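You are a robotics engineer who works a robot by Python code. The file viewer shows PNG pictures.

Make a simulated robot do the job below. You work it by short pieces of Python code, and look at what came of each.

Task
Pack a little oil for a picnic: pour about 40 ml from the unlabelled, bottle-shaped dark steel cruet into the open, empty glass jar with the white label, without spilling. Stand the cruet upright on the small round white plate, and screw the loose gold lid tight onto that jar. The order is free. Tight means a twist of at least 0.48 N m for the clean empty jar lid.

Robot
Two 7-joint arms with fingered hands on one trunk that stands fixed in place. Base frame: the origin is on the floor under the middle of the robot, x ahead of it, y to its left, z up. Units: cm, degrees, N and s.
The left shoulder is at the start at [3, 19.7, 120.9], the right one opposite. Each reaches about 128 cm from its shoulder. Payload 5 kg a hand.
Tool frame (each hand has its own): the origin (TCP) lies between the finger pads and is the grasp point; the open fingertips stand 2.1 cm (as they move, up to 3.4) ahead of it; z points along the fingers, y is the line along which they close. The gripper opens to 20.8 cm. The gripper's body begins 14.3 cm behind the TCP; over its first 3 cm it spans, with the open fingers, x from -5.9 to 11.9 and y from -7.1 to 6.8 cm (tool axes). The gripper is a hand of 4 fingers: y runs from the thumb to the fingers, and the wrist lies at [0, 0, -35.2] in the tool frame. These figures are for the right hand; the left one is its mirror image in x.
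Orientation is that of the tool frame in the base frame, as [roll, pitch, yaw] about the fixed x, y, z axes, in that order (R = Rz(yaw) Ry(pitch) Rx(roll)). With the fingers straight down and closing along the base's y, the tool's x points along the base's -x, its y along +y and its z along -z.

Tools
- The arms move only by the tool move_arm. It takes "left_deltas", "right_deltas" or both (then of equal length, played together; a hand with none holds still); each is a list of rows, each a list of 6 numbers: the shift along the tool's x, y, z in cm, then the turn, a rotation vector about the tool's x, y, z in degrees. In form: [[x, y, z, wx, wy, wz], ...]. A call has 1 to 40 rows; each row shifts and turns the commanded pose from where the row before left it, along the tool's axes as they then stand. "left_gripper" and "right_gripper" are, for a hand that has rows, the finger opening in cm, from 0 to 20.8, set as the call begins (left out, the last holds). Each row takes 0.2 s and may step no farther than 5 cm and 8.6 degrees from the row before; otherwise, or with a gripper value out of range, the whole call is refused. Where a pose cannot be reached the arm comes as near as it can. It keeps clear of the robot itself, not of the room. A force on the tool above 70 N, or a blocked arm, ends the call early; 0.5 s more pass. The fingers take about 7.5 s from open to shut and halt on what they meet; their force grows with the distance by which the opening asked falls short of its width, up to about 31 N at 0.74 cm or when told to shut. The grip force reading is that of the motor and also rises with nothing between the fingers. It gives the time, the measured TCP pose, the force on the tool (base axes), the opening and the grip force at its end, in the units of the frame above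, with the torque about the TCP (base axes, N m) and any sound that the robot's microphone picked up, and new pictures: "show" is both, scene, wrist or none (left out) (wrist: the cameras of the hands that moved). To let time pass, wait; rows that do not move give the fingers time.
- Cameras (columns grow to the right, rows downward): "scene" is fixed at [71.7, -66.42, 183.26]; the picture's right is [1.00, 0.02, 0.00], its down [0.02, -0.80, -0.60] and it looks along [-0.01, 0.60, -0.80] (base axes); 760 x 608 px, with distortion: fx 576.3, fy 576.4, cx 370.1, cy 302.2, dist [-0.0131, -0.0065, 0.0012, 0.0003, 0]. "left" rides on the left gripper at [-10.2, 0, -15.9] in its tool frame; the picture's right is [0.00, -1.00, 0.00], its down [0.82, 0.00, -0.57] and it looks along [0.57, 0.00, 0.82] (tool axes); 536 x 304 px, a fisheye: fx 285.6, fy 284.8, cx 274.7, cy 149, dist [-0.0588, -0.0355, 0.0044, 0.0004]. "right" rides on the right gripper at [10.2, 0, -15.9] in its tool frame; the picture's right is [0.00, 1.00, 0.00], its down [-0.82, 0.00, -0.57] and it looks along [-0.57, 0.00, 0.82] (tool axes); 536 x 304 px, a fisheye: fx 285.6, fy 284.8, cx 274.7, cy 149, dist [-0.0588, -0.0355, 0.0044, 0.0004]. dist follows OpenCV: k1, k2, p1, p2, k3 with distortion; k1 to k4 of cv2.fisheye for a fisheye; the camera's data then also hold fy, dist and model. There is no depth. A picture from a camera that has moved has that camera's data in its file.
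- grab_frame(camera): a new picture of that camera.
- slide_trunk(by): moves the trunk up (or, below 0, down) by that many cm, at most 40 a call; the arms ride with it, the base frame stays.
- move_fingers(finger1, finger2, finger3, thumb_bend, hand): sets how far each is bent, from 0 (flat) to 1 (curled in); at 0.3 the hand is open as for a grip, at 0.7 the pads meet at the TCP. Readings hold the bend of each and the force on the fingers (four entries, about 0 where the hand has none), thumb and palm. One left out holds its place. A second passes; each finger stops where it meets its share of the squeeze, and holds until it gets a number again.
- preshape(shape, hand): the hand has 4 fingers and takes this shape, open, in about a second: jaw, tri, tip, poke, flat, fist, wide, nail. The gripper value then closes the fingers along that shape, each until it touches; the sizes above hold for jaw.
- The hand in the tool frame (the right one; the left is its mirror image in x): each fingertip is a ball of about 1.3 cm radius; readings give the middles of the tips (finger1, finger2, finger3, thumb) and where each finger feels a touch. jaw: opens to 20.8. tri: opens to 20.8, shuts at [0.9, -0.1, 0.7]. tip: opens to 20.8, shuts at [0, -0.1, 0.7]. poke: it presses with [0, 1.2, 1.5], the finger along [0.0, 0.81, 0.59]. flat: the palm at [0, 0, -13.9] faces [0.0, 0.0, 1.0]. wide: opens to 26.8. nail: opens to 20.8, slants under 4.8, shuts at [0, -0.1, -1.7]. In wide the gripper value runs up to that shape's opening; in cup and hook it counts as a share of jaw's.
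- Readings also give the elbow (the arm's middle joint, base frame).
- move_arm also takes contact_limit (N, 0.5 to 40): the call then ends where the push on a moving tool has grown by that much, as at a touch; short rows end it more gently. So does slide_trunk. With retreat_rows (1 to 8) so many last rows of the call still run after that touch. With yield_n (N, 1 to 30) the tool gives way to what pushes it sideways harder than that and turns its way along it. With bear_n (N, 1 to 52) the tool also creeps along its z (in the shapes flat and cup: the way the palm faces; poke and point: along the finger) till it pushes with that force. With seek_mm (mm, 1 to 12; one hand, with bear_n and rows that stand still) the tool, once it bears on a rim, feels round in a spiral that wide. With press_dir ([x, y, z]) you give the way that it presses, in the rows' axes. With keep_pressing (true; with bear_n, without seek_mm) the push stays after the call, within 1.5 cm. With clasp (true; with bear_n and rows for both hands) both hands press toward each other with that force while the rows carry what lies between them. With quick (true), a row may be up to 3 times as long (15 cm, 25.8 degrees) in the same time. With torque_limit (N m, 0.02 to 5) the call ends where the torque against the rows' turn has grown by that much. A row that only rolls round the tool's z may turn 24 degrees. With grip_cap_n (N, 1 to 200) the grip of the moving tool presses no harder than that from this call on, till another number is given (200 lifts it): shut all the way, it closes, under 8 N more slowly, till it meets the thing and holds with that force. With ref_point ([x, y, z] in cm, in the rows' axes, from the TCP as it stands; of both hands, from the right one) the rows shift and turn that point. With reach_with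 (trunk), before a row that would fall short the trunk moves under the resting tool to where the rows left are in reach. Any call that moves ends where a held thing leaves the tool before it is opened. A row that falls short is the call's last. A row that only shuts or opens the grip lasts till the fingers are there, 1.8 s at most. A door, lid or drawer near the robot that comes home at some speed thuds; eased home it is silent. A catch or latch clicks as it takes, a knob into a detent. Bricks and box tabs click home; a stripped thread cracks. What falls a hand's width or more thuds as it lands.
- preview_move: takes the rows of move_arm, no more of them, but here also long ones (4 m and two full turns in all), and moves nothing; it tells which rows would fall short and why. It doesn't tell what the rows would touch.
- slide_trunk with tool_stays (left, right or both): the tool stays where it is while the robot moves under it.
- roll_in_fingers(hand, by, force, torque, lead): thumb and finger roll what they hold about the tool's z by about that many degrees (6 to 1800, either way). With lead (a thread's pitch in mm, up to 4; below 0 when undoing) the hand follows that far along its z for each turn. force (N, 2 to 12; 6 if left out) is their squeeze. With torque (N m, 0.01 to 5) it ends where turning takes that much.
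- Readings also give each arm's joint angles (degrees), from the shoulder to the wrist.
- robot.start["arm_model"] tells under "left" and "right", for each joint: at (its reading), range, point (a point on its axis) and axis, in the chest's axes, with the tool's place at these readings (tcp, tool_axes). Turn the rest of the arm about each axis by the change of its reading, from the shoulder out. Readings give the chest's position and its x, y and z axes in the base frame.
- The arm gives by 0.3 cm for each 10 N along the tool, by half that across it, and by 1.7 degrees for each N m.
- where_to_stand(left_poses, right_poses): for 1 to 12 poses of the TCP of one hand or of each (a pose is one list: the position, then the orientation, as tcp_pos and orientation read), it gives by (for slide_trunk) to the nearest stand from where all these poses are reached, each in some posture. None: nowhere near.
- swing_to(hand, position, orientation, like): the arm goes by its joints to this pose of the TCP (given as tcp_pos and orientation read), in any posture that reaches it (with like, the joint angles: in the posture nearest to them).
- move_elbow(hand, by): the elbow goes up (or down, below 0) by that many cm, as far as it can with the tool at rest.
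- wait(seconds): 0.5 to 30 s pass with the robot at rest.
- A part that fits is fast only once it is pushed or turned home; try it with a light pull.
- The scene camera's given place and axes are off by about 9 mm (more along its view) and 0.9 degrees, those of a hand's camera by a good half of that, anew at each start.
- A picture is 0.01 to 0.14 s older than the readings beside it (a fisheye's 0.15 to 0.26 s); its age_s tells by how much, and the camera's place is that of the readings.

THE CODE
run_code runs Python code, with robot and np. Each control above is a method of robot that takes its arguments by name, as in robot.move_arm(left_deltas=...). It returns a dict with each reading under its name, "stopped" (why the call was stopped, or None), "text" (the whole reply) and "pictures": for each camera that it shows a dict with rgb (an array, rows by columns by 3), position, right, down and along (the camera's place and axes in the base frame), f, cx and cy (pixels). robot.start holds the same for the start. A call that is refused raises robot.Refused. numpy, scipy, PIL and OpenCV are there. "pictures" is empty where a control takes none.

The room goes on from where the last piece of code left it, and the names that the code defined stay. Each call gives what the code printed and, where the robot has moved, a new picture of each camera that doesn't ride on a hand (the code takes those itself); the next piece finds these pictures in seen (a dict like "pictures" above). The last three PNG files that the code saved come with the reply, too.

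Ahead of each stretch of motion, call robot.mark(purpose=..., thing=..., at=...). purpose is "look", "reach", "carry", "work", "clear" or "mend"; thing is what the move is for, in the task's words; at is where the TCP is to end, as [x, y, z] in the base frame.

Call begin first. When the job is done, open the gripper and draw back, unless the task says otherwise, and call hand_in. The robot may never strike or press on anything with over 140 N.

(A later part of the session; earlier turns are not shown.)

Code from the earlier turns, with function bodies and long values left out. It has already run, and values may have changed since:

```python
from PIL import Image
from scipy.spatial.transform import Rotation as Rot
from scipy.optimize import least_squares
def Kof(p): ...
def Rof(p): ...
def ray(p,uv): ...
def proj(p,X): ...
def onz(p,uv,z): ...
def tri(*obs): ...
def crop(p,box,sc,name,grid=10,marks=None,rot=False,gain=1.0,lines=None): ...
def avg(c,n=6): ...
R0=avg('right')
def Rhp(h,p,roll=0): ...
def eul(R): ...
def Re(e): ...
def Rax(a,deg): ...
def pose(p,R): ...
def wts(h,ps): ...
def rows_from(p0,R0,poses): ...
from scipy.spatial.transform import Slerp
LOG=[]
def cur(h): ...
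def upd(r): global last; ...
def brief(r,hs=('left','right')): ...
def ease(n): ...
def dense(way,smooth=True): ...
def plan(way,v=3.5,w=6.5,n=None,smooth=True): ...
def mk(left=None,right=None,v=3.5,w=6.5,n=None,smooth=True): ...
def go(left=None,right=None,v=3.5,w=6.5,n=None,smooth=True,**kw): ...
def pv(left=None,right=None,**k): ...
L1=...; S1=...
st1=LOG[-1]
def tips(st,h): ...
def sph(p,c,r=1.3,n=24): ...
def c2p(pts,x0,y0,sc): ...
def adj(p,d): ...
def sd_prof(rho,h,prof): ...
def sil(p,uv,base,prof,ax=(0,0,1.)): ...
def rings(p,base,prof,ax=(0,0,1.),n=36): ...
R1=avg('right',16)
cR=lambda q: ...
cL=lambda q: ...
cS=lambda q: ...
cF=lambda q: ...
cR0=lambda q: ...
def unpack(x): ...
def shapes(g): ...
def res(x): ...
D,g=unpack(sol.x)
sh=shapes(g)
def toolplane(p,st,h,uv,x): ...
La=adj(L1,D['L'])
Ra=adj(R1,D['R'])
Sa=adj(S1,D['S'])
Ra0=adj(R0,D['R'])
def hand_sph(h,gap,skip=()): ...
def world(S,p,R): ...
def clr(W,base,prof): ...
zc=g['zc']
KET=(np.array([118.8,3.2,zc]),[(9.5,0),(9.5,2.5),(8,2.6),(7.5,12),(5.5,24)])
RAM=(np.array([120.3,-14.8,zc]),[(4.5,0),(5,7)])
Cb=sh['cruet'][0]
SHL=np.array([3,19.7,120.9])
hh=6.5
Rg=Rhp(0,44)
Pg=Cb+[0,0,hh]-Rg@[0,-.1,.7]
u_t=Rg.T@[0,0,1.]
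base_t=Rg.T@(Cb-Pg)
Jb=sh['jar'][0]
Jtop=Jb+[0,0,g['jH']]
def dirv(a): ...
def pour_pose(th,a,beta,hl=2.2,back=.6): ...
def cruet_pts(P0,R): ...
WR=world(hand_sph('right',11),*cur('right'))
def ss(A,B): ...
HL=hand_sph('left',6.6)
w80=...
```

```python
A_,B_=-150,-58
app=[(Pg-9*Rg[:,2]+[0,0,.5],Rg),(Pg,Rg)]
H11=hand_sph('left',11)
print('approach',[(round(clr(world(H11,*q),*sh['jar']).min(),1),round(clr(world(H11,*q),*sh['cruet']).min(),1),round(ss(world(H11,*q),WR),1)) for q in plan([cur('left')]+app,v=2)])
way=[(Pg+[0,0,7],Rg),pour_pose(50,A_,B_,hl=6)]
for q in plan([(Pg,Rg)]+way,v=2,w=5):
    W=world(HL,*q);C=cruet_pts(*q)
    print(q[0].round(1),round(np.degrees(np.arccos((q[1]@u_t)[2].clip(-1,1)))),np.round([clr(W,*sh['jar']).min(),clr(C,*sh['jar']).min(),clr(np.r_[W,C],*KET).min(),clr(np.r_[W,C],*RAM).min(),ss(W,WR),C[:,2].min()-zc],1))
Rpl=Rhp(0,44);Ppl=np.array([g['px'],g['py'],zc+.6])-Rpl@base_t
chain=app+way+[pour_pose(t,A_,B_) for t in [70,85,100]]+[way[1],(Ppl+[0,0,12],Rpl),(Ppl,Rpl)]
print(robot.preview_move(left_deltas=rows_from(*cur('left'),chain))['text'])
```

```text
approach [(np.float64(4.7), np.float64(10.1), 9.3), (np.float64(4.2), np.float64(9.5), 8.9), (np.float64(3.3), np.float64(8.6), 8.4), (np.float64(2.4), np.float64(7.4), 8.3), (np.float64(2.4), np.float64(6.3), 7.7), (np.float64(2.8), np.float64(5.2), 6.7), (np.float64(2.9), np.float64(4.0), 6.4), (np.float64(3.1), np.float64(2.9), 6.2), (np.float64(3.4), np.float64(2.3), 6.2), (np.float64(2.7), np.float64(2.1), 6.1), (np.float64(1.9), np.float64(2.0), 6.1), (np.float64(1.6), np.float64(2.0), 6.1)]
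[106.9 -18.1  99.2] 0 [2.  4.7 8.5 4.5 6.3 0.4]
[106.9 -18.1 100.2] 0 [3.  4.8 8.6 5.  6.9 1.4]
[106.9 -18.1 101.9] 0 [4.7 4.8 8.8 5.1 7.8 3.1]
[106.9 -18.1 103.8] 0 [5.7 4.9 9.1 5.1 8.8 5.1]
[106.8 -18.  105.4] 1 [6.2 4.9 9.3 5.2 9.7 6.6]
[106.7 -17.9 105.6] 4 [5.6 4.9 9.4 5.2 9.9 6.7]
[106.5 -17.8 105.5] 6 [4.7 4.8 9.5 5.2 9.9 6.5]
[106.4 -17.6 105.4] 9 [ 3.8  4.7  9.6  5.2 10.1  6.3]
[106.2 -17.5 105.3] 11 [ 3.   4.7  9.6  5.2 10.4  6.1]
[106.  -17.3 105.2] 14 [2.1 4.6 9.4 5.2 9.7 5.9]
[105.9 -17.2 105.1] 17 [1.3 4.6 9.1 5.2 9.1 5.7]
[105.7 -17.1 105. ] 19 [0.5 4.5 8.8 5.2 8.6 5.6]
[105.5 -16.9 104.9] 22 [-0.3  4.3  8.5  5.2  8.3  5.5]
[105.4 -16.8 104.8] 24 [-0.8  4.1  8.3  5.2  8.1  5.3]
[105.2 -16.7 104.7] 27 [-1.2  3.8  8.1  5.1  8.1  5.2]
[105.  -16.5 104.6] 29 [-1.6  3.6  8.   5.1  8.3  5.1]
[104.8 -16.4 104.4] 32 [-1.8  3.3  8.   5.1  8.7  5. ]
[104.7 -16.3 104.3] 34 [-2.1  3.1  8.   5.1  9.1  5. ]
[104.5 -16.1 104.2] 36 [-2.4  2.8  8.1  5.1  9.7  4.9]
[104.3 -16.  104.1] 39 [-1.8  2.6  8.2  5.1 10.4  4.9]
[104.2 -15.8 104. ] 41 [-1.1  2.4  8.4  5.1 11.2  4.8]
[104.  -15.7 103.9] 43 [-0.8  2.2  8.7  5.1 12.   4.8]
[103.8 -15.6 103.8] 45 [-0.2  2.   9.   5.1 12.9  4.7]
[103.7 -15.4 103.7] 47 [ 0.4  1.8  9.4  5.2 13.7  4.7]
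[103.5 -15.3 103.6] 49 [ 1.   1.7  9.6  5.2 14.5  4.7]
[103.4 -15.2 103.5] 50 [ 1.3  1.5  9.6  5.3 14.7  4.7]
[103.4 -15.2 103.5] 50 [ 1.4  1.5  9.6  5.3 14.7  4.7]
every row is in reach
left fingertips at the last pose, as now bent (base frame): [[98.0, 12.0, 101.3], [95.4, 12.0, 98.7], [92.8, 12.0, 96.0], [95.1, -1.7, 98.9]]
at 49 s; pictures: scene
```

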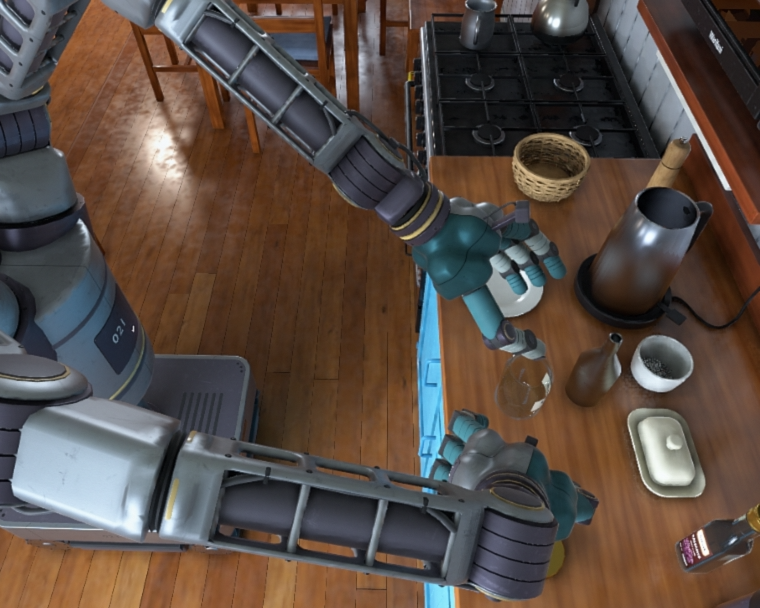

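```python
fl=lambda v:[float(x) for x in v]
robot.mark(purpose='reach',thing='dark steel cruet',at=fl(Pg))
r=go(left=app,v=2,left_gripper=9)
L2=avg('left');R2=avg('right');st2=LOG[-1]
print(Pg)
crop(L2,(0,0,536,304),2.5,'l.png',grid=20,marks=rings(adj(L2,D['L']),*sh['cruet']));crop(R2,(0,0,536,304),2.5,'r.png',grid=20)
```

```text
t 51.6 stopped None {"left joints allow a turn about the tool's z of": [330.0, -70.0], 'trunk travel left (down, up)': [-6.1, 42.9]}
  left {'tcp_pos': [107.07, -17.95, 98.99], 'orientation': [-179.7, 45.7, -179.8], 'ft_force': [0.4, 0.3, 0.7], 'ft_torque': [0.01, 0.01, 0.01], 'finger_gap': 8.95, 'grasp_force': 0.1, 'shape': 'jaw', 'bend': [0.53, 0.53, 0.53, 0.53], 'finger forces': [0.1, 0.0, 0.0, 0.0, 0.0, 0.1], 'fingertips': [[-3.71, 5.81, 0.92], [-0.01, 5.76, 1.0], [3.72, 5.82, 0.91], [-0.01, -6.07, 0.62]], 'joint angles': [-31.1, 72.7, -15.2, 51.3, -45.7, 29.4, 147.8], 'elbow': [43.52, 1.55, 138.79]}
[106.9201348  -18.07847377  98.78197559]
at 52 s; pictures: scene, l.png, r.png
```

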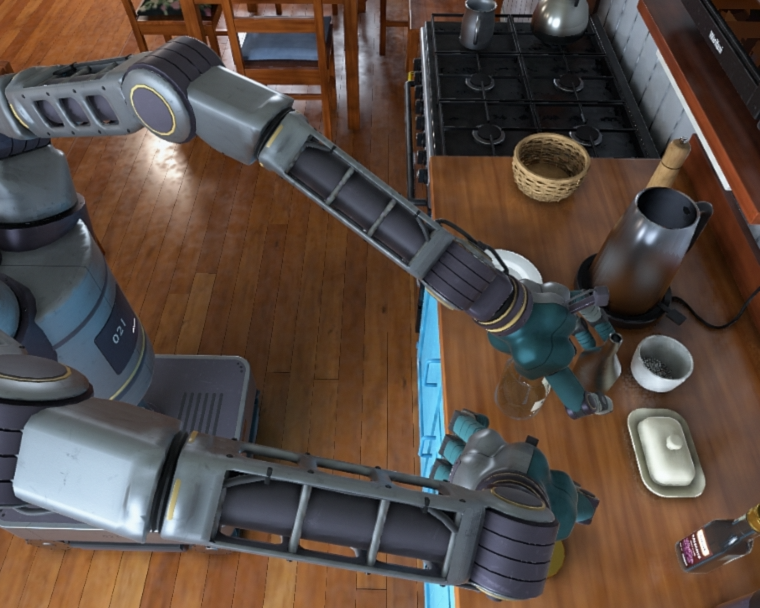

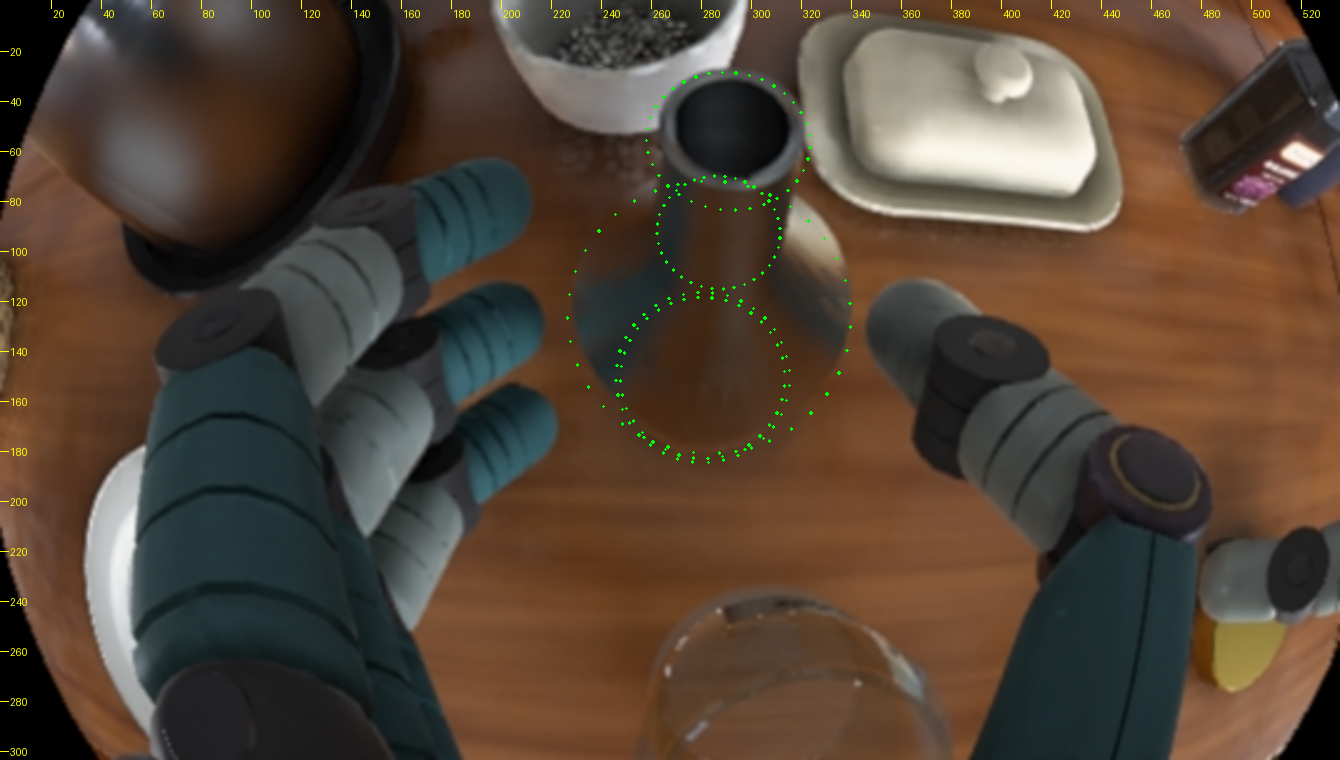

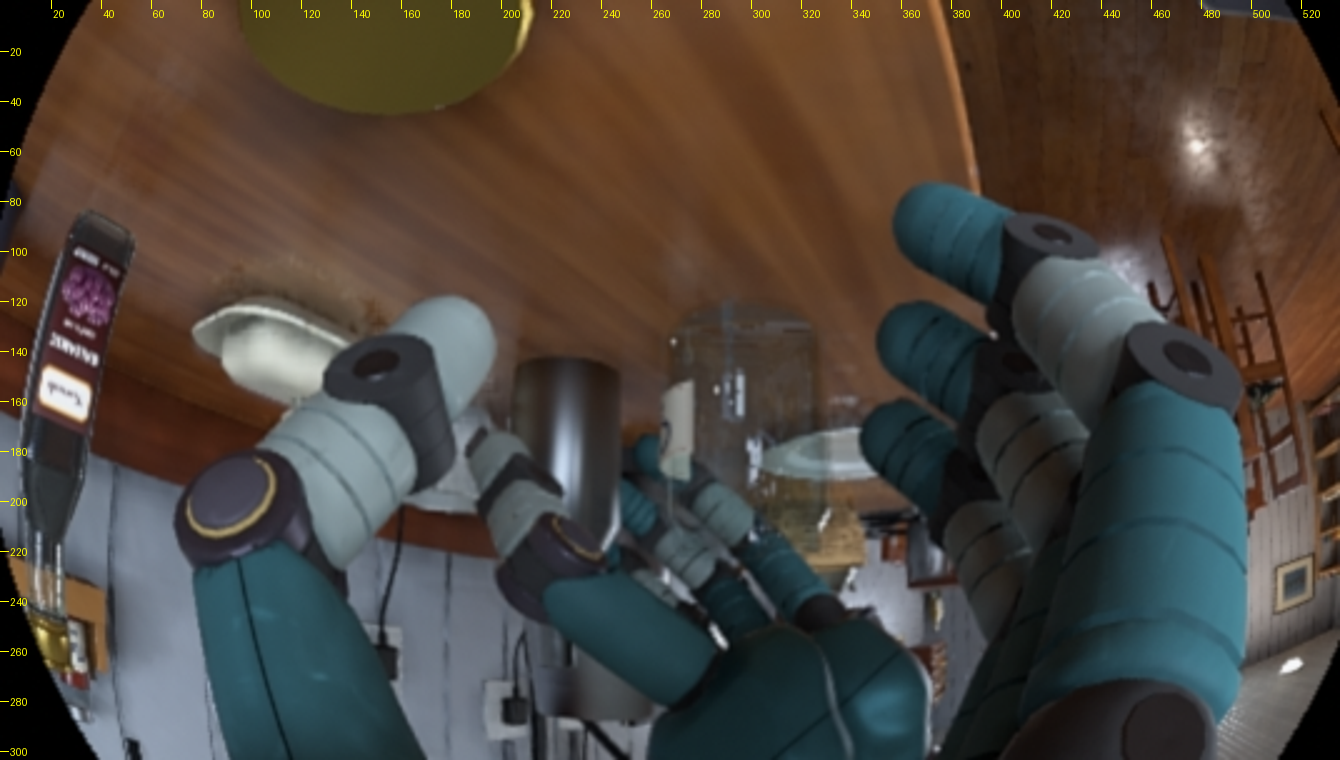

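```python
Z6=[0.]*6
r=upd(robot.move_arm(left_deltas=[Z6],left_gripper=0,grip_cap_n=24));brief(r,['left'])
L3=avg('left');R3=avg('right');st3=LOG[-1]
crop(L3,(0,0,536,304),2.5,'l.png',grid=20,marks=rings(adj(L3,D['L']),*sh['cruet']));crop(R3,(170,100,370,304),4,'r.png',grid=20,marks=rings(adj(R3,D['R']),*sh['cruet']),gain=1.4)
```

```text
t 53.9 stopped None {"left joints allow a turn about the tool's z of": [330.0, -70.0], 'trunk travel left (down, up)': [-6.1, 42.9]}
  left {'tcp_pos': [107.03, -17.92, 98.96], 'orientation': [-179.9, 45.8, 179.8], 'ft_force': [0.2, -0.1, 0.2], 'mean force': [0.11, 0.13, 0.07], 'ft_torque': [0.1, 0.12, -0.03], 'finger_gap': 5.7, 'grasp_force': 24.2, 'shape': 'jaw', 'bend': [0.63, 0.59, 0.62, 0.57], 'finger forces': [5.9, 6.7, 7.5, 0.0, 19.8, 0.0], 'fingertips': [[-3.68, 3.09, 0.78], [0.01, 4.13, 0.76], [3.73, 3.46, 0.72], [0.01, -4.85, 0.52]], 'touch': [[-3.2, 2.32, 0.3], [0.04, 3.03, 0.59], [3.2, 2.61, 1.15], [-0.16, -3.53, 0.53]], 'joint angles': [-31.1, 72.7, -15.2, 51.5, -45.8, 29.3, 147.8], 'elbow': [43.52, 1.55, 138.79]}
at 54 s; pictures: scene, l.png, r.png
```

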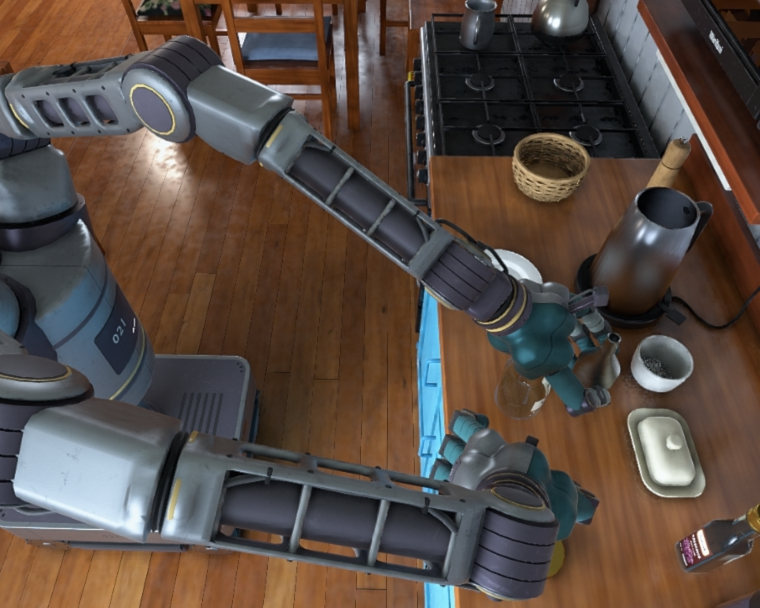

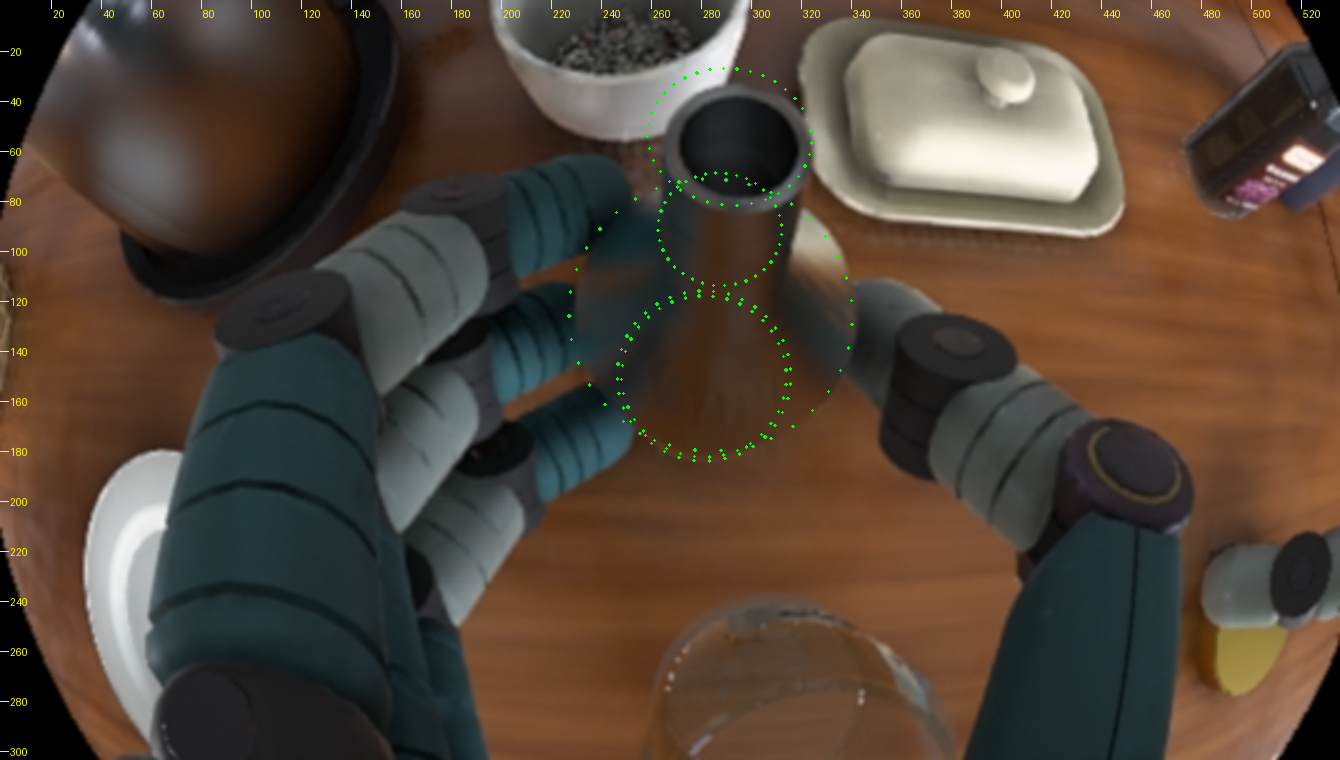

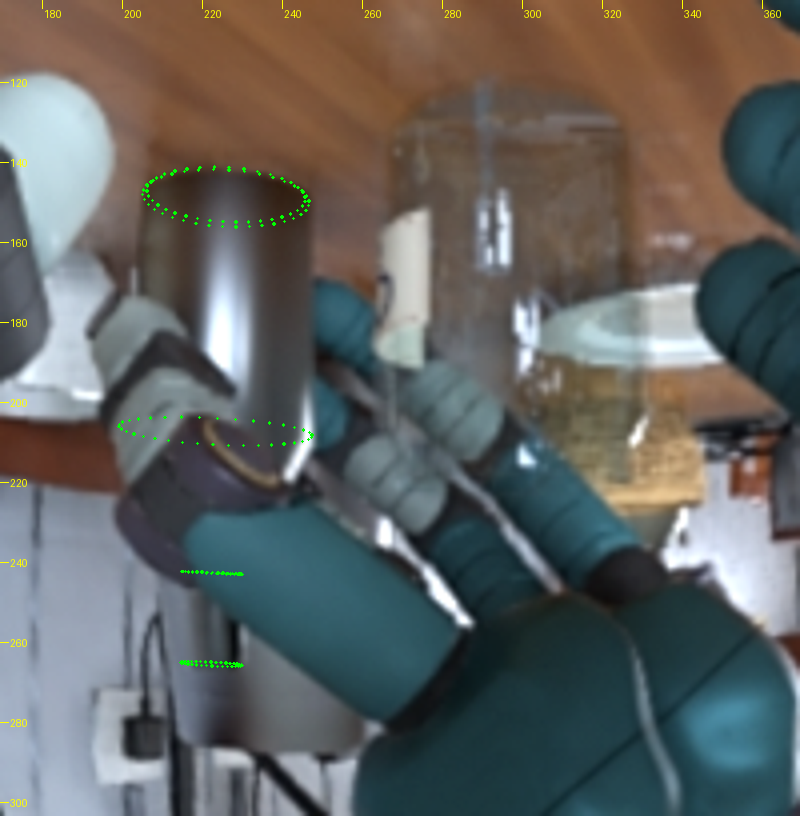

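```python
Pg,Rg=cur('left')
robot.mark(purpose='carry',thing='dark steel cruet',at=fl(Pg+[0,0,11]))
r=go(left=[(Pg+[0,0,11],Rg)],v=1.8)
L4=avg('left');R4=avg('right');st4=LOG[-1]
r=upd(robot.wait(seconds=5));brief(r,['left'])
L5=avg('left');R5=avg('right');S5=avg('scene');st5=LOG[-1]
a=crop(L4,(210,10,360,160),5,'l.png',gain=1.5);b=crop(L5,(210,10,360,160),5,'l.png',gain=1.5)
im=Image.new('RGB',(1500,750));im.paste(a,(0,0));im.paste(b,(750,0));im.save('l.png')
crop(R5,(170,100,370,304),4,'r.png',grid=20,marks=rings(adj(R5,D['R']),Cb+cur('left')[0]-Pg,sh['cruet'][1]),gain=1.4)
```

```text
t 56.9 stopped None {"left joints allow a turn about the tool's z of": [320.0, -70.0], 'trunk travel left (down, up)': [-6.1, 42.9]}
  left {'tcp_pos': [106.78, -18.01, 109.76], 'orientation': [-179.9, 45.8, -179.9], 'ft_force': [-0.3, 0.4, -2.3], 'ft_torque': [-0.01, 0.01, 0.03], 'finger_gap': 5.39, 'grasp_force': 23.9, 'shape': 'jaw', 'bend': [0.64, 0.59, 0.64, 0.58], 'finger forces': [4.8, 10.2, 5.6, 0.0, 19.0, 0.0], 'fingertips': [[-3.81, 2.85, 0.67], [0.04, 4.21, 0.97], [3.66, 3.0, 0.88], [0.09, -4.65, 0.49]], 'touch': [[-3.09, 2.15, 0.25], [0.16, 3.3, 0.69], [3.01, 2.32, 1.33], [-0.13, -3.36, 0.69]], 'joint angles': [-31.1, 66.8, -10.2, 48.4, -44.0, 37.5, 140.6], 'elbow': [42.57, 3.29, 142.69]}
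t 61.9 stopped None {'trunk travel left (down, up)': [-6.1, 42.9]}
  left {'tcp_pos': [106.8, -18.0, 109.73], 'orientation': [-179.9, 45.8, 180.0], 'ft_force': [0.1, 0.6, -3.0], 'mean force': [0.1, -0.08, -3.21], 'ft_torque': [-0.02, 0.04, -0.03], 'finger_gap': 5.39, 'grasp_force': 24.4, 'shape': 'jaw', 'bend': [0.64, 0.59, 0.64, 0.58], 'finger forces': [4.1, 11.7, 4.7, 0.0, 18.7, 0.1], 'fingertips': [[-3.66, 2.83, 0.78], [0.02, 4.2, 0.8], [3.66, 3.0, 0.88], [0.09, -4.65, 0.49]], 'touch': [[-3.12, 2.01, 0.46], [0.2, 3.31, 0.69], [2.95, 2.34, 1.21], [-0.09, -3.37, 0.61]], 'joint angles': [-31.1, 66.9, -10.2, 48.3, -44.0, 37.6, 140.6], 'elbow': [42.57, 3.29, 142.69]}
at 62 s; pictures: scene, l.png, r.png
```

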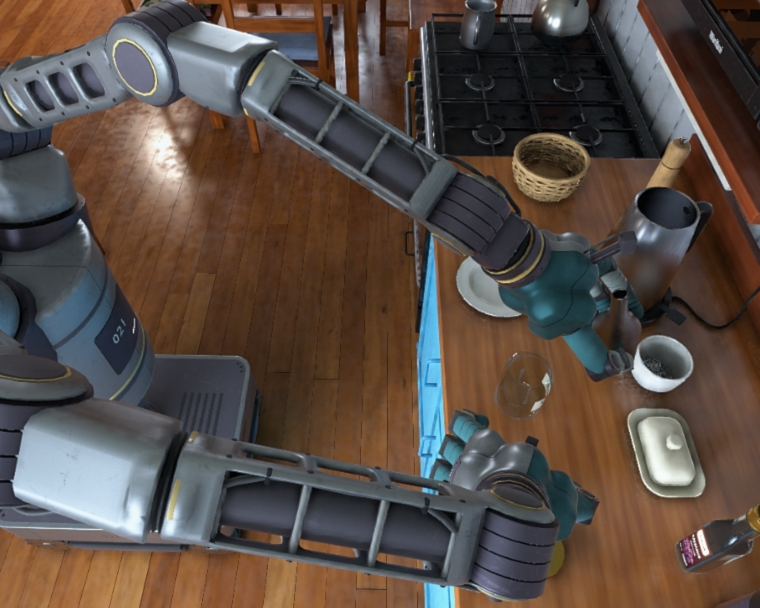

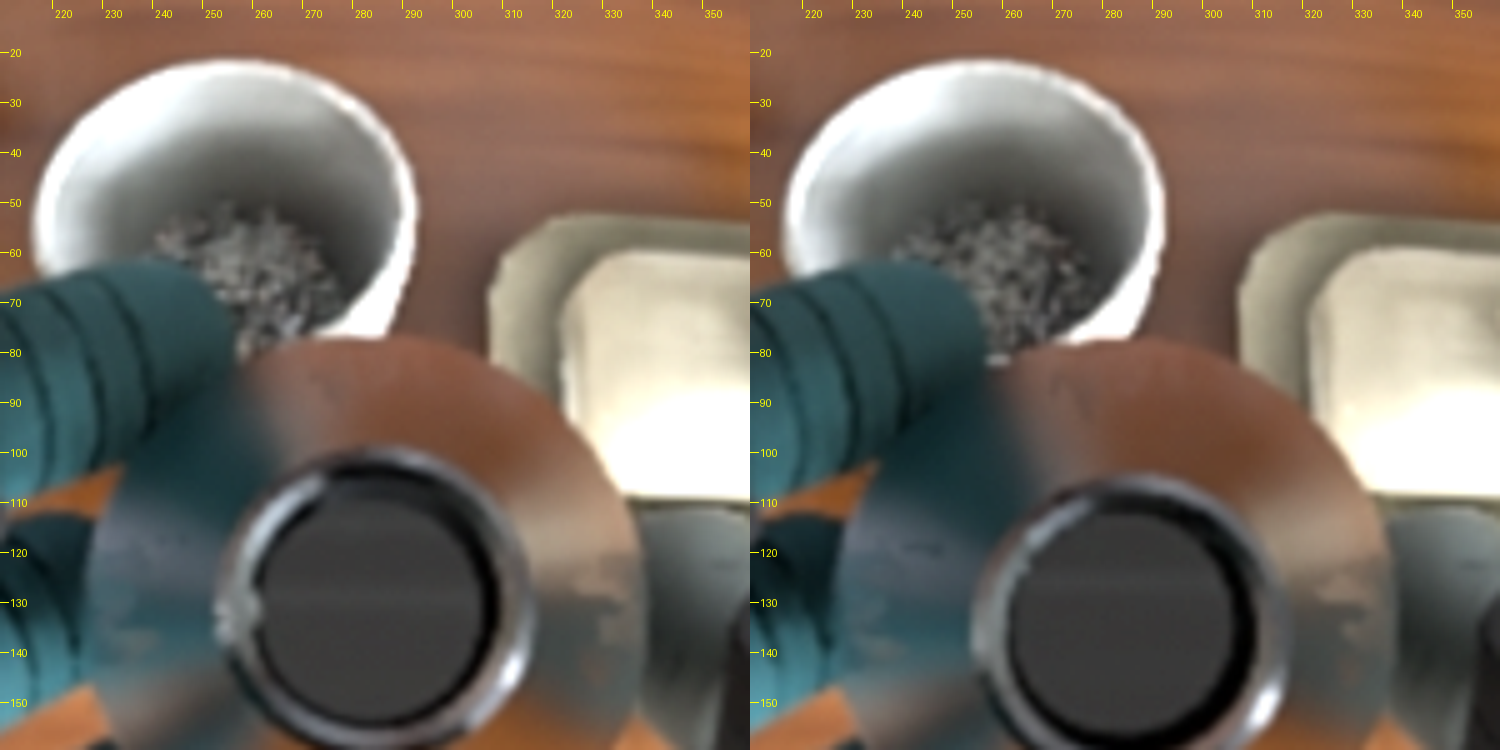

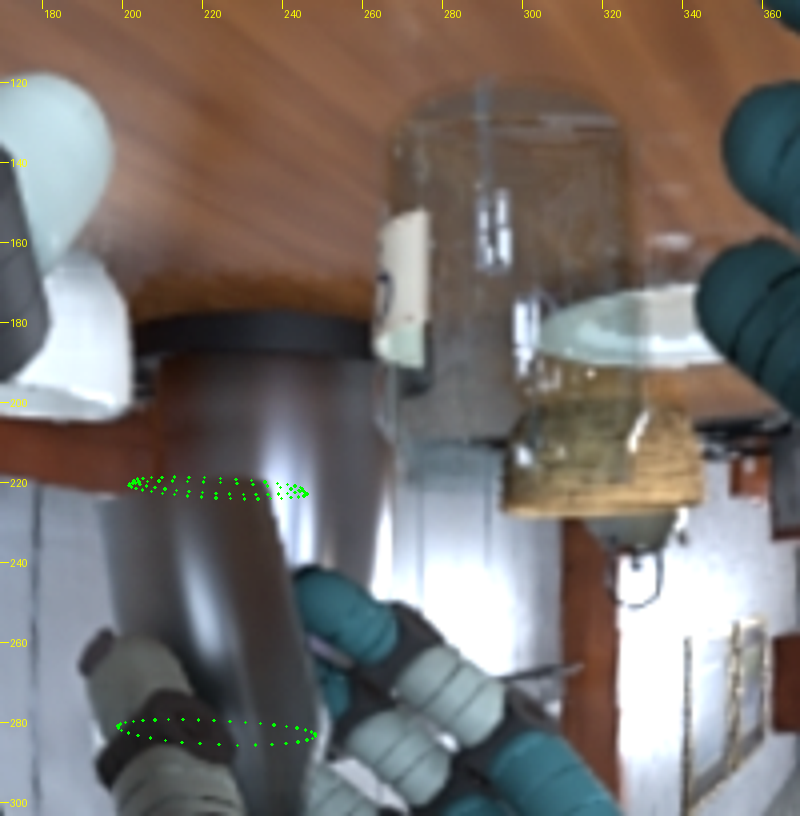

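```python
from scipy import ndimage as ndi
def mouth(p,guess):
    gimg=p['rgb'].astype(float).mean(2);c=np.array(guess,float)
    for it in range(3):
        E=[]
        for t in np.linspace(0,2*np.pi,48,endpoint=False):
            rr=np.arange(17,31,.25);xs=c[0]+rr*np.cos(t);ys=c[1]+rr*np.sin(t)
            v=np.log(ndi.map_coordinates(gimg,[ys,xs],order=3)+10);i=np.argmax(ndi.gaussian_filter1d(v,3,order=1));E.append((xs[i],ys[i]))
        E=np.array(E);s=least_squares(lambda q:np.hypot(*(E-q[:2]).T)-q[2],[*c,25],loss='cauchy',f_scale=.7);c=s.x[:2]
    return s.x
print(mouth(L4,(285,129)),mouth(L5,(285,135)))
r=upd(robot.wait(seconds=10));brief(r,['left'])
L6=avg('left');R6=avg('right');st6=LOG[-1];m6=mouth(L6,(285,138));print(m6)
crop(L6,(0,0,536,304),2.5,'l.png',grid=20)
```

```text
[284.30712792 130.70629827  24.80672315] [285.64020817 135.6224755   24.91310334]
t 71.9 stopped None {'trunk travel left (down, up)': [-6.1, 42.9]}
  left {'tcp_pos': [106.8, -18.0, 109.73], 'orientation': [-179.9, 45.8, -179.9], 'ft_force': [-0.4, -0.7, -3.5], 'mean force': [0.0, 0.03, -3.15], 'ft_torque': [-0.02, 0.04, 0.0], 'finger_gap': 5.32, 'grasp_force': 23.7, 'shape': 'jaw', 'bend': [0.64, 0.59, 0.63, 0.58], 'finger forces': [2.2, 13.1, 4.4, 0.0, 17.7, 0.0], 'fingertips': [[-3.74, 2.89, 0.83], [0.01, 4.31, 0.78], [3.58, 3.05, 0.76], [-0.04, -4.5, 0.54]], 'touch': [[-3.05, 1.99, 0.38], [0.22, 3.32, 0.58], [3.0, 2.39, 1.14], [-0.07, -3.3, 0.59]], 'joint angles': [-31.1, 66.9, -10.2, 48.3, -44.0, 37.6, 140.6], 'elbow': [42.57, 3.29, 142.69]}
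[284.99208957 144.55865996  26.04931241]
at 72 s; pictures: scene, l.png
```

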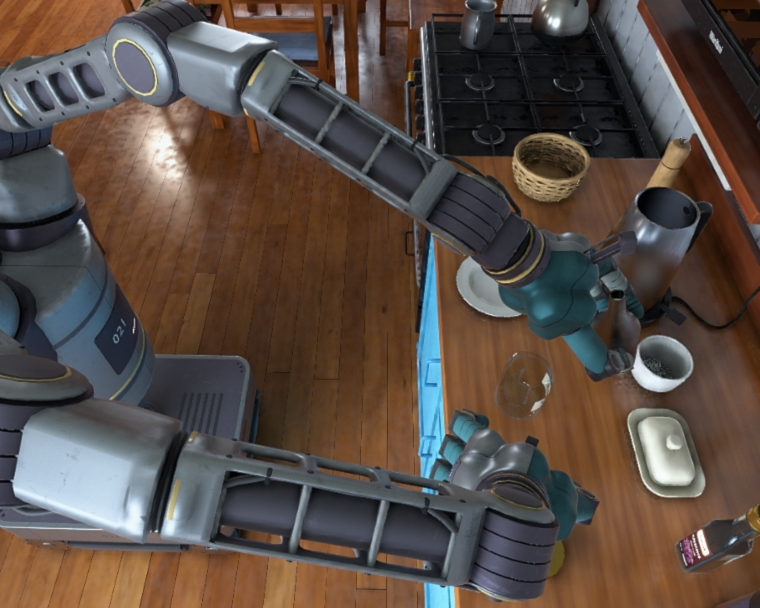

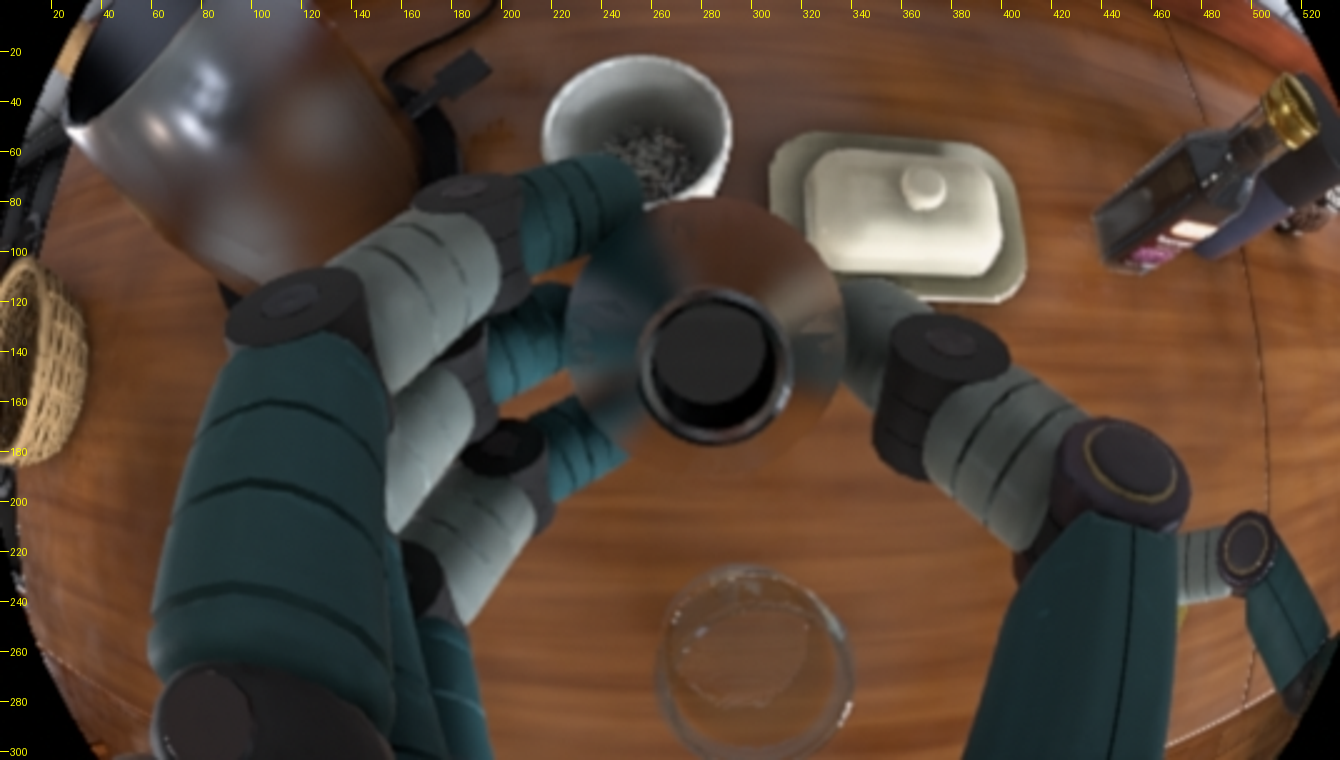

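```python
P6,Rr6=np.array(st6['left_tcp_pos']),Re(st6['left_orientation'])
La6=adj(L6,D['L'])
CT=dict(La6);CT['position']=Rr6.T@(La6['position']-P6)
for k in ['right','down','along']:CT[k]=Rr6.T@La6[k]
P2,Rr2=np.array(st2['left_tcp_pos']),Re(st2['left_orientation'])
d=ray(CT,(292,50.7));u2=Rr2.T@[0,0,1.];b2=Rr2.T@(Cb-P2);t=(g['H']-(CT['position']-b2)@u2)/(d@u2);m2=CT['position']+t*d
hp=6.7;piv=m2-(g['H']-hp)*u2;print('pivot',piv,'dist',t,'r',28.4/285.6*t,23.3/285.6*t)
piv[1]=-.1
def inhand(uv):
    d=ray(CT,uv);o=CT['position']-piv;L=g['H']-hp;t=-(o@d)-np.sqrt((o@d)**2-o@o+L*L);u=(o+t*d)/L
    return u,piv-hp*u,t
u_t,base_t,t=inhand((285.3,146));print(u_t,np.degrees(np.arctan2(-u_t[2],-u_t[0])),t,31/285.6*t)
g['rn']=1.0;sh=shapes(g)
S6=avg('scene')
crop(R6,(170,180,300,304),5,'r.png',grid=20,marks=rings(adj(R6,D['R']),P6+Rr6@base_t,sh['cruet'][1],Rr6@u_t),gain=1.4)
crop(S6,(570,270,670,380),6,'s.png',grid=20,marks=rings(adj(S6,D['S']),P6+Rr6@base_t,sh['cruet'][1],Rr6@u_t,n=20),gain=1.4)
for a in [-140,-155,-170]:
  for beta in [-65,-55,-45,-30]:
    o=[]
    for th in [65,80,95]:
        P0,R=pour_pose(th,a,beta);W=world(HL,P0,R);C=cruet_pts(P0,R);wr=P0-35.2*R[:,2]
        o.append([clr(W,*sh['jar']).min(),clr(C,*sh['jar']).min(),clr(np.r_[W,C],*KET).min(),clr(np.r_[W,C],*RAM).min(),ss(W,WR),-np.linalg.norm(wr-SHL)])
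        if th==80:w80=wr
    print(a,beta,np.min(o,0).round(1),w80.round(0))
```

```text
pivot [-0.05801011 -0.321915    0.76886525] dist 9.57970315206924 r 0.9526035347295742 0.781537407014052
[-0.47159289 -0.00191448 -0.88181431] 61.86219992241019 8.899561439114095 0.9659888116685466
-140 -65 [  0.8   0.8   7.5   5.5   1.3 -80.6] [ 71. -21. 117.]
-140 -55 [  1.8   0.8   7.5   5.5   1.2 -82.5] [ 73. -21. 120.]
-140 -45 [  2.7   0.8   7.5   5.5   1.1 -84.7] [ 74. -23. 122.]
-140 -30 [  3.7   0.8   7.5   5.5   1.  -88.6] [ 77. -25. 124.]
-155 -65 [  0.8   0.8   8.2   3.4   1.7 -79.3] [ 72. -14. 117.]
-155 -55 [  1.8   0.8   8.2   3.4   1.7 -81.2] [ 73. -15. 120.]
-155 -45 [  2.7   0.8   8.2   3.4   1.7 -83.4] [ 74. -17. 122.]
-155 -30 [  3.7   0.8   8.2   3.4   1.8 -87. ] [ 76. -20. 124.]
-170 -65 [  0.8   0.8  10.6   3.5   3.5 -79.9] [ 74.  -8. 117.]
-170 -55 [  1.8   0.8  10.6   3.5   3.5 -81.6] [ 75. -10. 120.]
-170 -45 [  2.7   0.8  10.6   3.5   3.5 -83.5] [ 76. -12. 122.]
-170 -30 [  3.7   0.8  10.6   3.5   3.7 -86.5] [ 77. -15. 124.]
at 72 s; pictures: r.png, s.png
```

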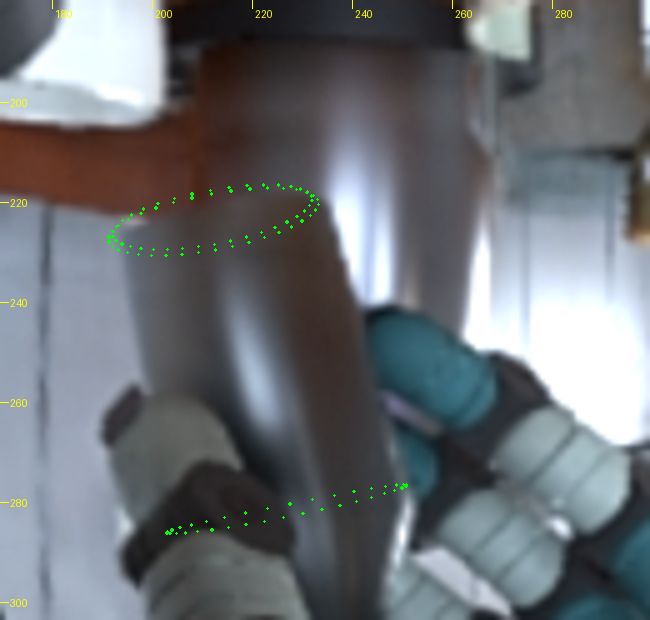

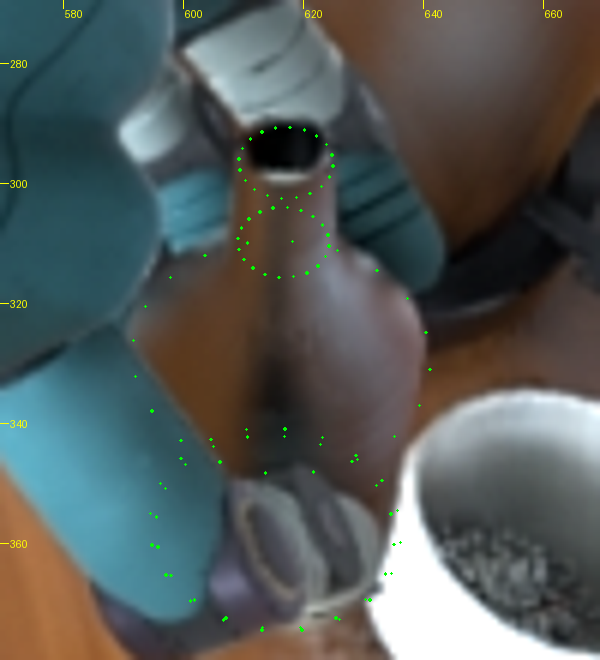

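```python
inner=np.array([(2.9,.2),(3.2,8.8),(.85,13.3),(.8,17.1)])
def Vhold(th,head=0.):
    hs=np.linspace(.2,17.1,500);r=np.interp(hs,inner[:,1],inner[:,0]);t=np.radians(th)
    s=np.clip((-.8+((17.1-hs)*np.cos(t)+head)/np.sin(t))/r,-1,1)
    return float(np.trapezoid(r*r*(np.arcsin(s)+s*np.sqrt(1-s*s)+np.pi/2),hs))
print([(t,round(Vhold(t))) for t in range(50,102,2)])
A_,B_=-175,-48
def lerp(a,b,s):return a+(b-a)*s
P0c,R0c=cur('left')
Pe,Re_=pour_pose(52,A_,B_,hl=6.2)
def chk(path):
    for q in path:
        W=world(HL,*q);C=cruet_pts(*q)
        print(q[0].round(1),round(np.degrees(np.arccos((q[1]@u_t)[2].clip(-1,1)))),np.round([clr(W,*sh['jar']).min(),clr(C,*sh['jar']).min(),clr(np.r_[W,C],*KET).min(),clr(np.r_[W,C],*RAM).min(),ss(W,WR),C[:,2].min()-zc,np.linalg.norm(q[0]-35.2*q[1][:,2]-SHL)],1))
sl=Slerp([0,1],Rot.from_matrix([R0c,Re_]))
way=[(lerp(P0c,Pe,np.array([.6,.6,.15])),sl(.65).as_matrix()),(Pe,Re_)]
chk(plan([(P0c,R0c)]+way,v=1.2,w=6));print()
chk([pour_pose(t,A_,B_,hl=h) for t,h in [(55,5),(60,3.8),(65,3),(70,2.5),(75,2.2),(85,2.2),(95,2.6)]])
print(robot.preview_move(left_deltas=rows_from(*cur('left'),way+[pour_pose(t,A_,B_,hl=h) for t,h in [(55,5),(60,3.8),(65,3),(70,2.5),(75,2.2),(85,2.2),(95,2.6)]]))['text'])
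```

```text
[(50, 322), (52, 322), (54, 322), (56, 322), (58, 321), (60, 321), (62, 321), (64, 321), (66, 319), (68, 316), (70, 310), (72, 302), (74, 292), (76, 278), (78, 259), (80, 236), (82, 210), (84, 183), (86, 156), (88, 129), (90, 102), (92, 77), (94, 54), (96, 33), (98, 18), (100, 8)]
[106.8 -18.  109.7] 18 [ 7.7  7.  10.1  6.  11.8 10.1 88. ]
[106.7 -18.  109.7] 18 [ 8.   6.9 10.1  6.1 11.8 10.1 87.7]
[106.7 -18.1 109.6] 19 [ 8.   6.9 10.3  6.1 11.8 10.1 87.2]
[106.6 -18.1 109.6] 20 [ 7.2  6.8 10.6  6.1 11.9 10.  86.7]
[106.5 -18.2 109.5] 22 [ 6.5  6.7 10.8  6.2 12.   9.9 86.2]
[106.4 -18.2 109.5] 23 [ 5.8  6.7 10.5  6.2 12.2  9.8 85.8]
[106.3 -18.3 109.4] 25 [ 5.1  6.6 10.3  6.3 11.4  9.8 85.5]
[106.2 -18.3 109.4] 27 [ 4.4  6.5 10.   6.4 10.8  9.7 85.2]
[106.1 -18.4 109.3] 29 [ 3.8  6.4  9.9  6.4 10.3  9.7 85. ]
[106.  -18.4 109.2] 31 [ 3.2  6.3  9.9  6.5 10.   9.7 84.9]
[105.9 -18.5 109.2] 33 [ 2.7  6.2  9.9  6.6  9.9  9.6 84.8]
[105.8 -18.5 109.1] 35 [ 2.3  6.1 10.1  6.7  9.9  9.6 84.9]
[105.8 -18.5 109.1] 37 [ 1.9  6.  10.4  6.8 10.   9.6 84.9]
[105.7 -18.6 109. ] 38 [ 1.7  5.8 10.7  6.9 10.4  9.6 85.1]
[105.6 -18.6 108.9] 40 [ 1.5  5.7 11.2  7.  10.8  9.5 85.3]
[105.5 -18.7 108.7] 42 [ 1.2  5.4 11.7  7.  11.3  9.4 85.6]
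[105.4 -18.7 108.2] 44 [ 0.7  4.9 12.3  6.8 11.8  8.9 85.8]
[105.3 -18.8 107.6] 45 [ 0.3  4.3 12.5  6.5 12.4  8.3 86.1]
[105.2 -18.9 107. ] 47 [ 0.2  3.8 12.6  6.1 12.1  7.8 86.5]
[105.  -18.9 106.4] 48 [ 0.3  3.3 12.7  5.8 11.8  7.3 86.8]
[104.9 -19.  105.8] 49 [ 0.7  2.8 12.8  5.4 11.4  6.7 87.2]
[104.8 -19.  105.2] 50 [ 1.2  2.4 12.8  5.1 11.   6.2 87.7]
[104.7 -19.1 104.6] 51 [ 1.5  2.1 12.7  4.9 10.7  5.7 88.1]
[104.7 -19.1 104.3] 52 [ 1.7  1.9 12.7  4.8 10.6  5.4 88.3]
[104.6 -19.1 104.2] 52 [ 1.8  1.8 12.7  4.7 10.5  5.3 88.4]

[104.9 -19.1 103.5] 55 [ 1.9  1.5 12.3  4.2  9.5  4.7 87.2]
[105.2 -19.1 103. ] 60 [ 2.1  1.4 12.   3.8  8.2  4.7 85.2]
[105.5 -19.1 103. ] 65 [ 2.4  1.3 11.9  3.6  7.2  5.1 83.4]
[105.7 -19.  103.4] 70 [ 2.7  1.2 12.1  3.5  6.4  6.  81.7]
[105.9 -19.  103.9] 75 [ 2.9  1.4 12.3  3.4  5.8  7.  80.2]
[105.9 -19.  105.6] 85 [ 3.4  2.  12.3  4.2  4.9  9.8 77.7]
[105.7 -19.  107.7] 95 [ 3.5  2.6 12.8  6.9  4.4 12.1 75.9]
every row is in reach
left fingertips at the last pose, as now bent (base frame): [[105.2, -23.8, 107.4], [106.5, -22.2, 110.8], [107.9, -18.8, 112.2], [106.3, -16.2, 104.3]]
at 72 s; pictures: scene
```

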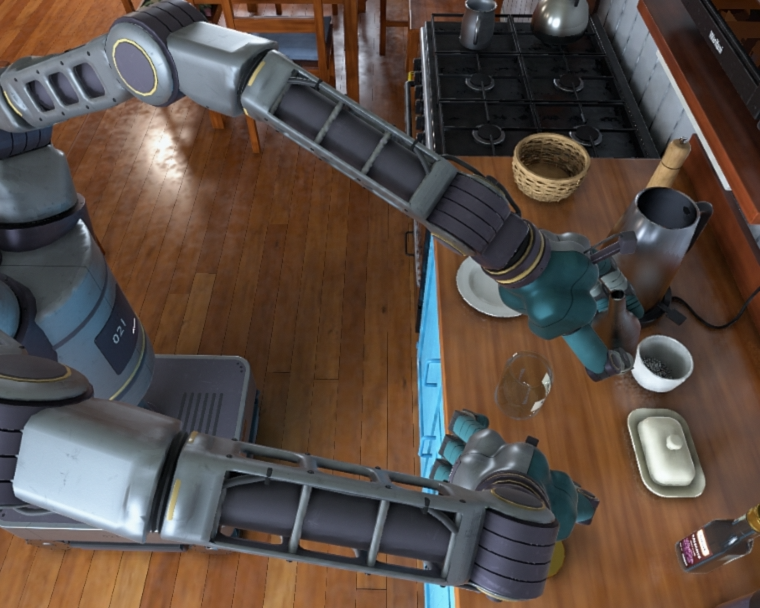

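```python
Pe,Re_=pour_pose(57,A_,B_,hl=8.)
sl=Slerp([0,1],Rot.from_matrix([R0c,Re_]))
def arc(s): return (lerp(P0c,Pe,s)+np.array([0,0,3.3])*np.sin(np.pi*s**1.6),sl(s).as_matrix())
path=[arc(min(1,s)) for s in ease(26)]
chk(path[::2])
rows=rows_from(P0c,R0c,path)
mn=min(clr(world(HL,*q),*sh['jar']).min() for q in path);t=robot.preview_move(left_deltas=rows)['text'];print(mn,t)
if mn>2.4 and t.startswith('every'):
    robot.mark(purpose='work',thing='pour oil from the cruet into the glass jar',at=fl(Pe))
    r=upd(robot.move_arm(left_deltas=rows));brief(r,['left'])
    L7=avg('left');R7=avg('right');st7=LOG[-1]
    crop(L7,(0,0,536,304),2.5,'l.png',grid=20);crop(R7,(0,0,536,304),2.5,'r.png',grid=20,gain=1.3)
```

```text
[106.8 -18.  109.7] 18 [ 7.7  7.  10.1  6.  11.8 10.1 88. ]
[106.7 -18.1 109.7] 19 [ 8.   6.9 10.3  6.1 11.7 10.1 87.3]
[106.5 -18.2 109.8] 22 [ 6.8  6.9 10.9  6.4 11.9 10.2 86.4]
[106.4 -18.3 110.1] 26 [ 5.7  7.  10.5  6.8 11.9 10.5 85.6]
[106.2 -18.4 110.4] 30 [ 4.8  7.1 10.2  7.4 11.  10.8 85. ]
[106.1 -18.5 110.8] 34 [ 4.2  7.3 10.3  7.9 10.6 11.3 84.7]
[105.9 -18.5 111.1] 38 [ 3.8  7.4 10.7  8.3 10.8 11.7 84.5]
[105.8 -18.6 111.2] 42 [ 3.5  7.4 11.5  8.5 11.4 11.9 84.6]
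[105.6 -18.7 111. ] 46 [ 3.1  7.1 12.4  8.5 12.4 11.9 84.8]
[105.5 -18.8 110.4] 50 [ 2.7  6.5 12.5  8.2 12.7 11.5 85.2]
[105.3 -18.9 109.5] 53 [ 2.4  5.5 12.6  7.5 11.9 10.6 85.7]
[105.2 -19.  108.1] 55 [ 2.4  4.3 12.8  6.6 11.5  9.4 86.3]
[105.1 -19.1 106.9] 57 [ 2.8  3.4 13.   6.  11.   8.3 86.7]
2.377235514516077 every row is in reach
left fingertips at the last pose, as now bent (base frame): [[104.5, -23.8, 107.1], [107.6, -22.1, 108.8], [109.5, -18.7, 109.0], [103.4, -16.4, 103.6]]
at 72 s; pictures: scene
```

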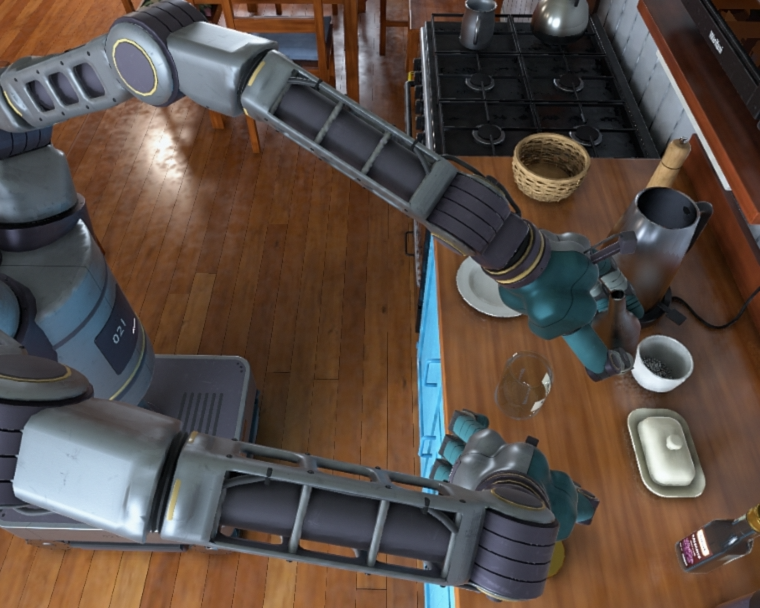

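```python
robot.mark(purpose='work',thing='pour oil from the cruet into the glass jar',at=fl(Pe))
r=upd(robot.move_arm(left_deltas=rows));brief(r,['left'])
L7=avg('left');R7=avg('right');st7=LOG[-1]
crop(L7,(0,0,536,304),2.5,'l.png',grid=20);crop(R7,(0,0,536,304),2.5,'r.png',grid=20,gain=1.3)
```

```text
t 77.7 stopped None {"left joints allow a turn about the tool's z of": [170.0, -220.0], 'trunk travel left (down, up)': [-6.1, 42.9]}
  left {'tcp_pos': [105.11, -19.07, 106.89], 'orientation': [140.3, -14.1, 47.3], 'ft_force': [-0.4, 0.1, -2.7], 'ft_torque': [0.0, 0.13, -0.01], 'finger_gap': 5.26, 'grasp_force': 23.8, 'shape': 'jaw', 'bend': [0.64, 0.59, 0.63, 0.58], 'finger forces': [2.5, 12.5, 2.9, 0.1, 18.4, 0.1], 'fingertips': [[-3.68, 2.79, 0.77], [0.01, 4.31, 0.78], [3.68, 3.02, 0.81], [-0.04, -4.5, 0.54]], 'touch': [[-3.02, 1.95, 0.54], [0.24, 3.29, 0.65], [2.86, 2.23, 1.34], [-0.2, -3.33, 0.63]], 'joint angles': [-9.4, 65.4, 27.5, 53.3, -57.4, 37.6, -1.9], 'elbow': [47.0, 16.63, 139.49]}
at 78 s; pictures: scene, l.png, r.png
```

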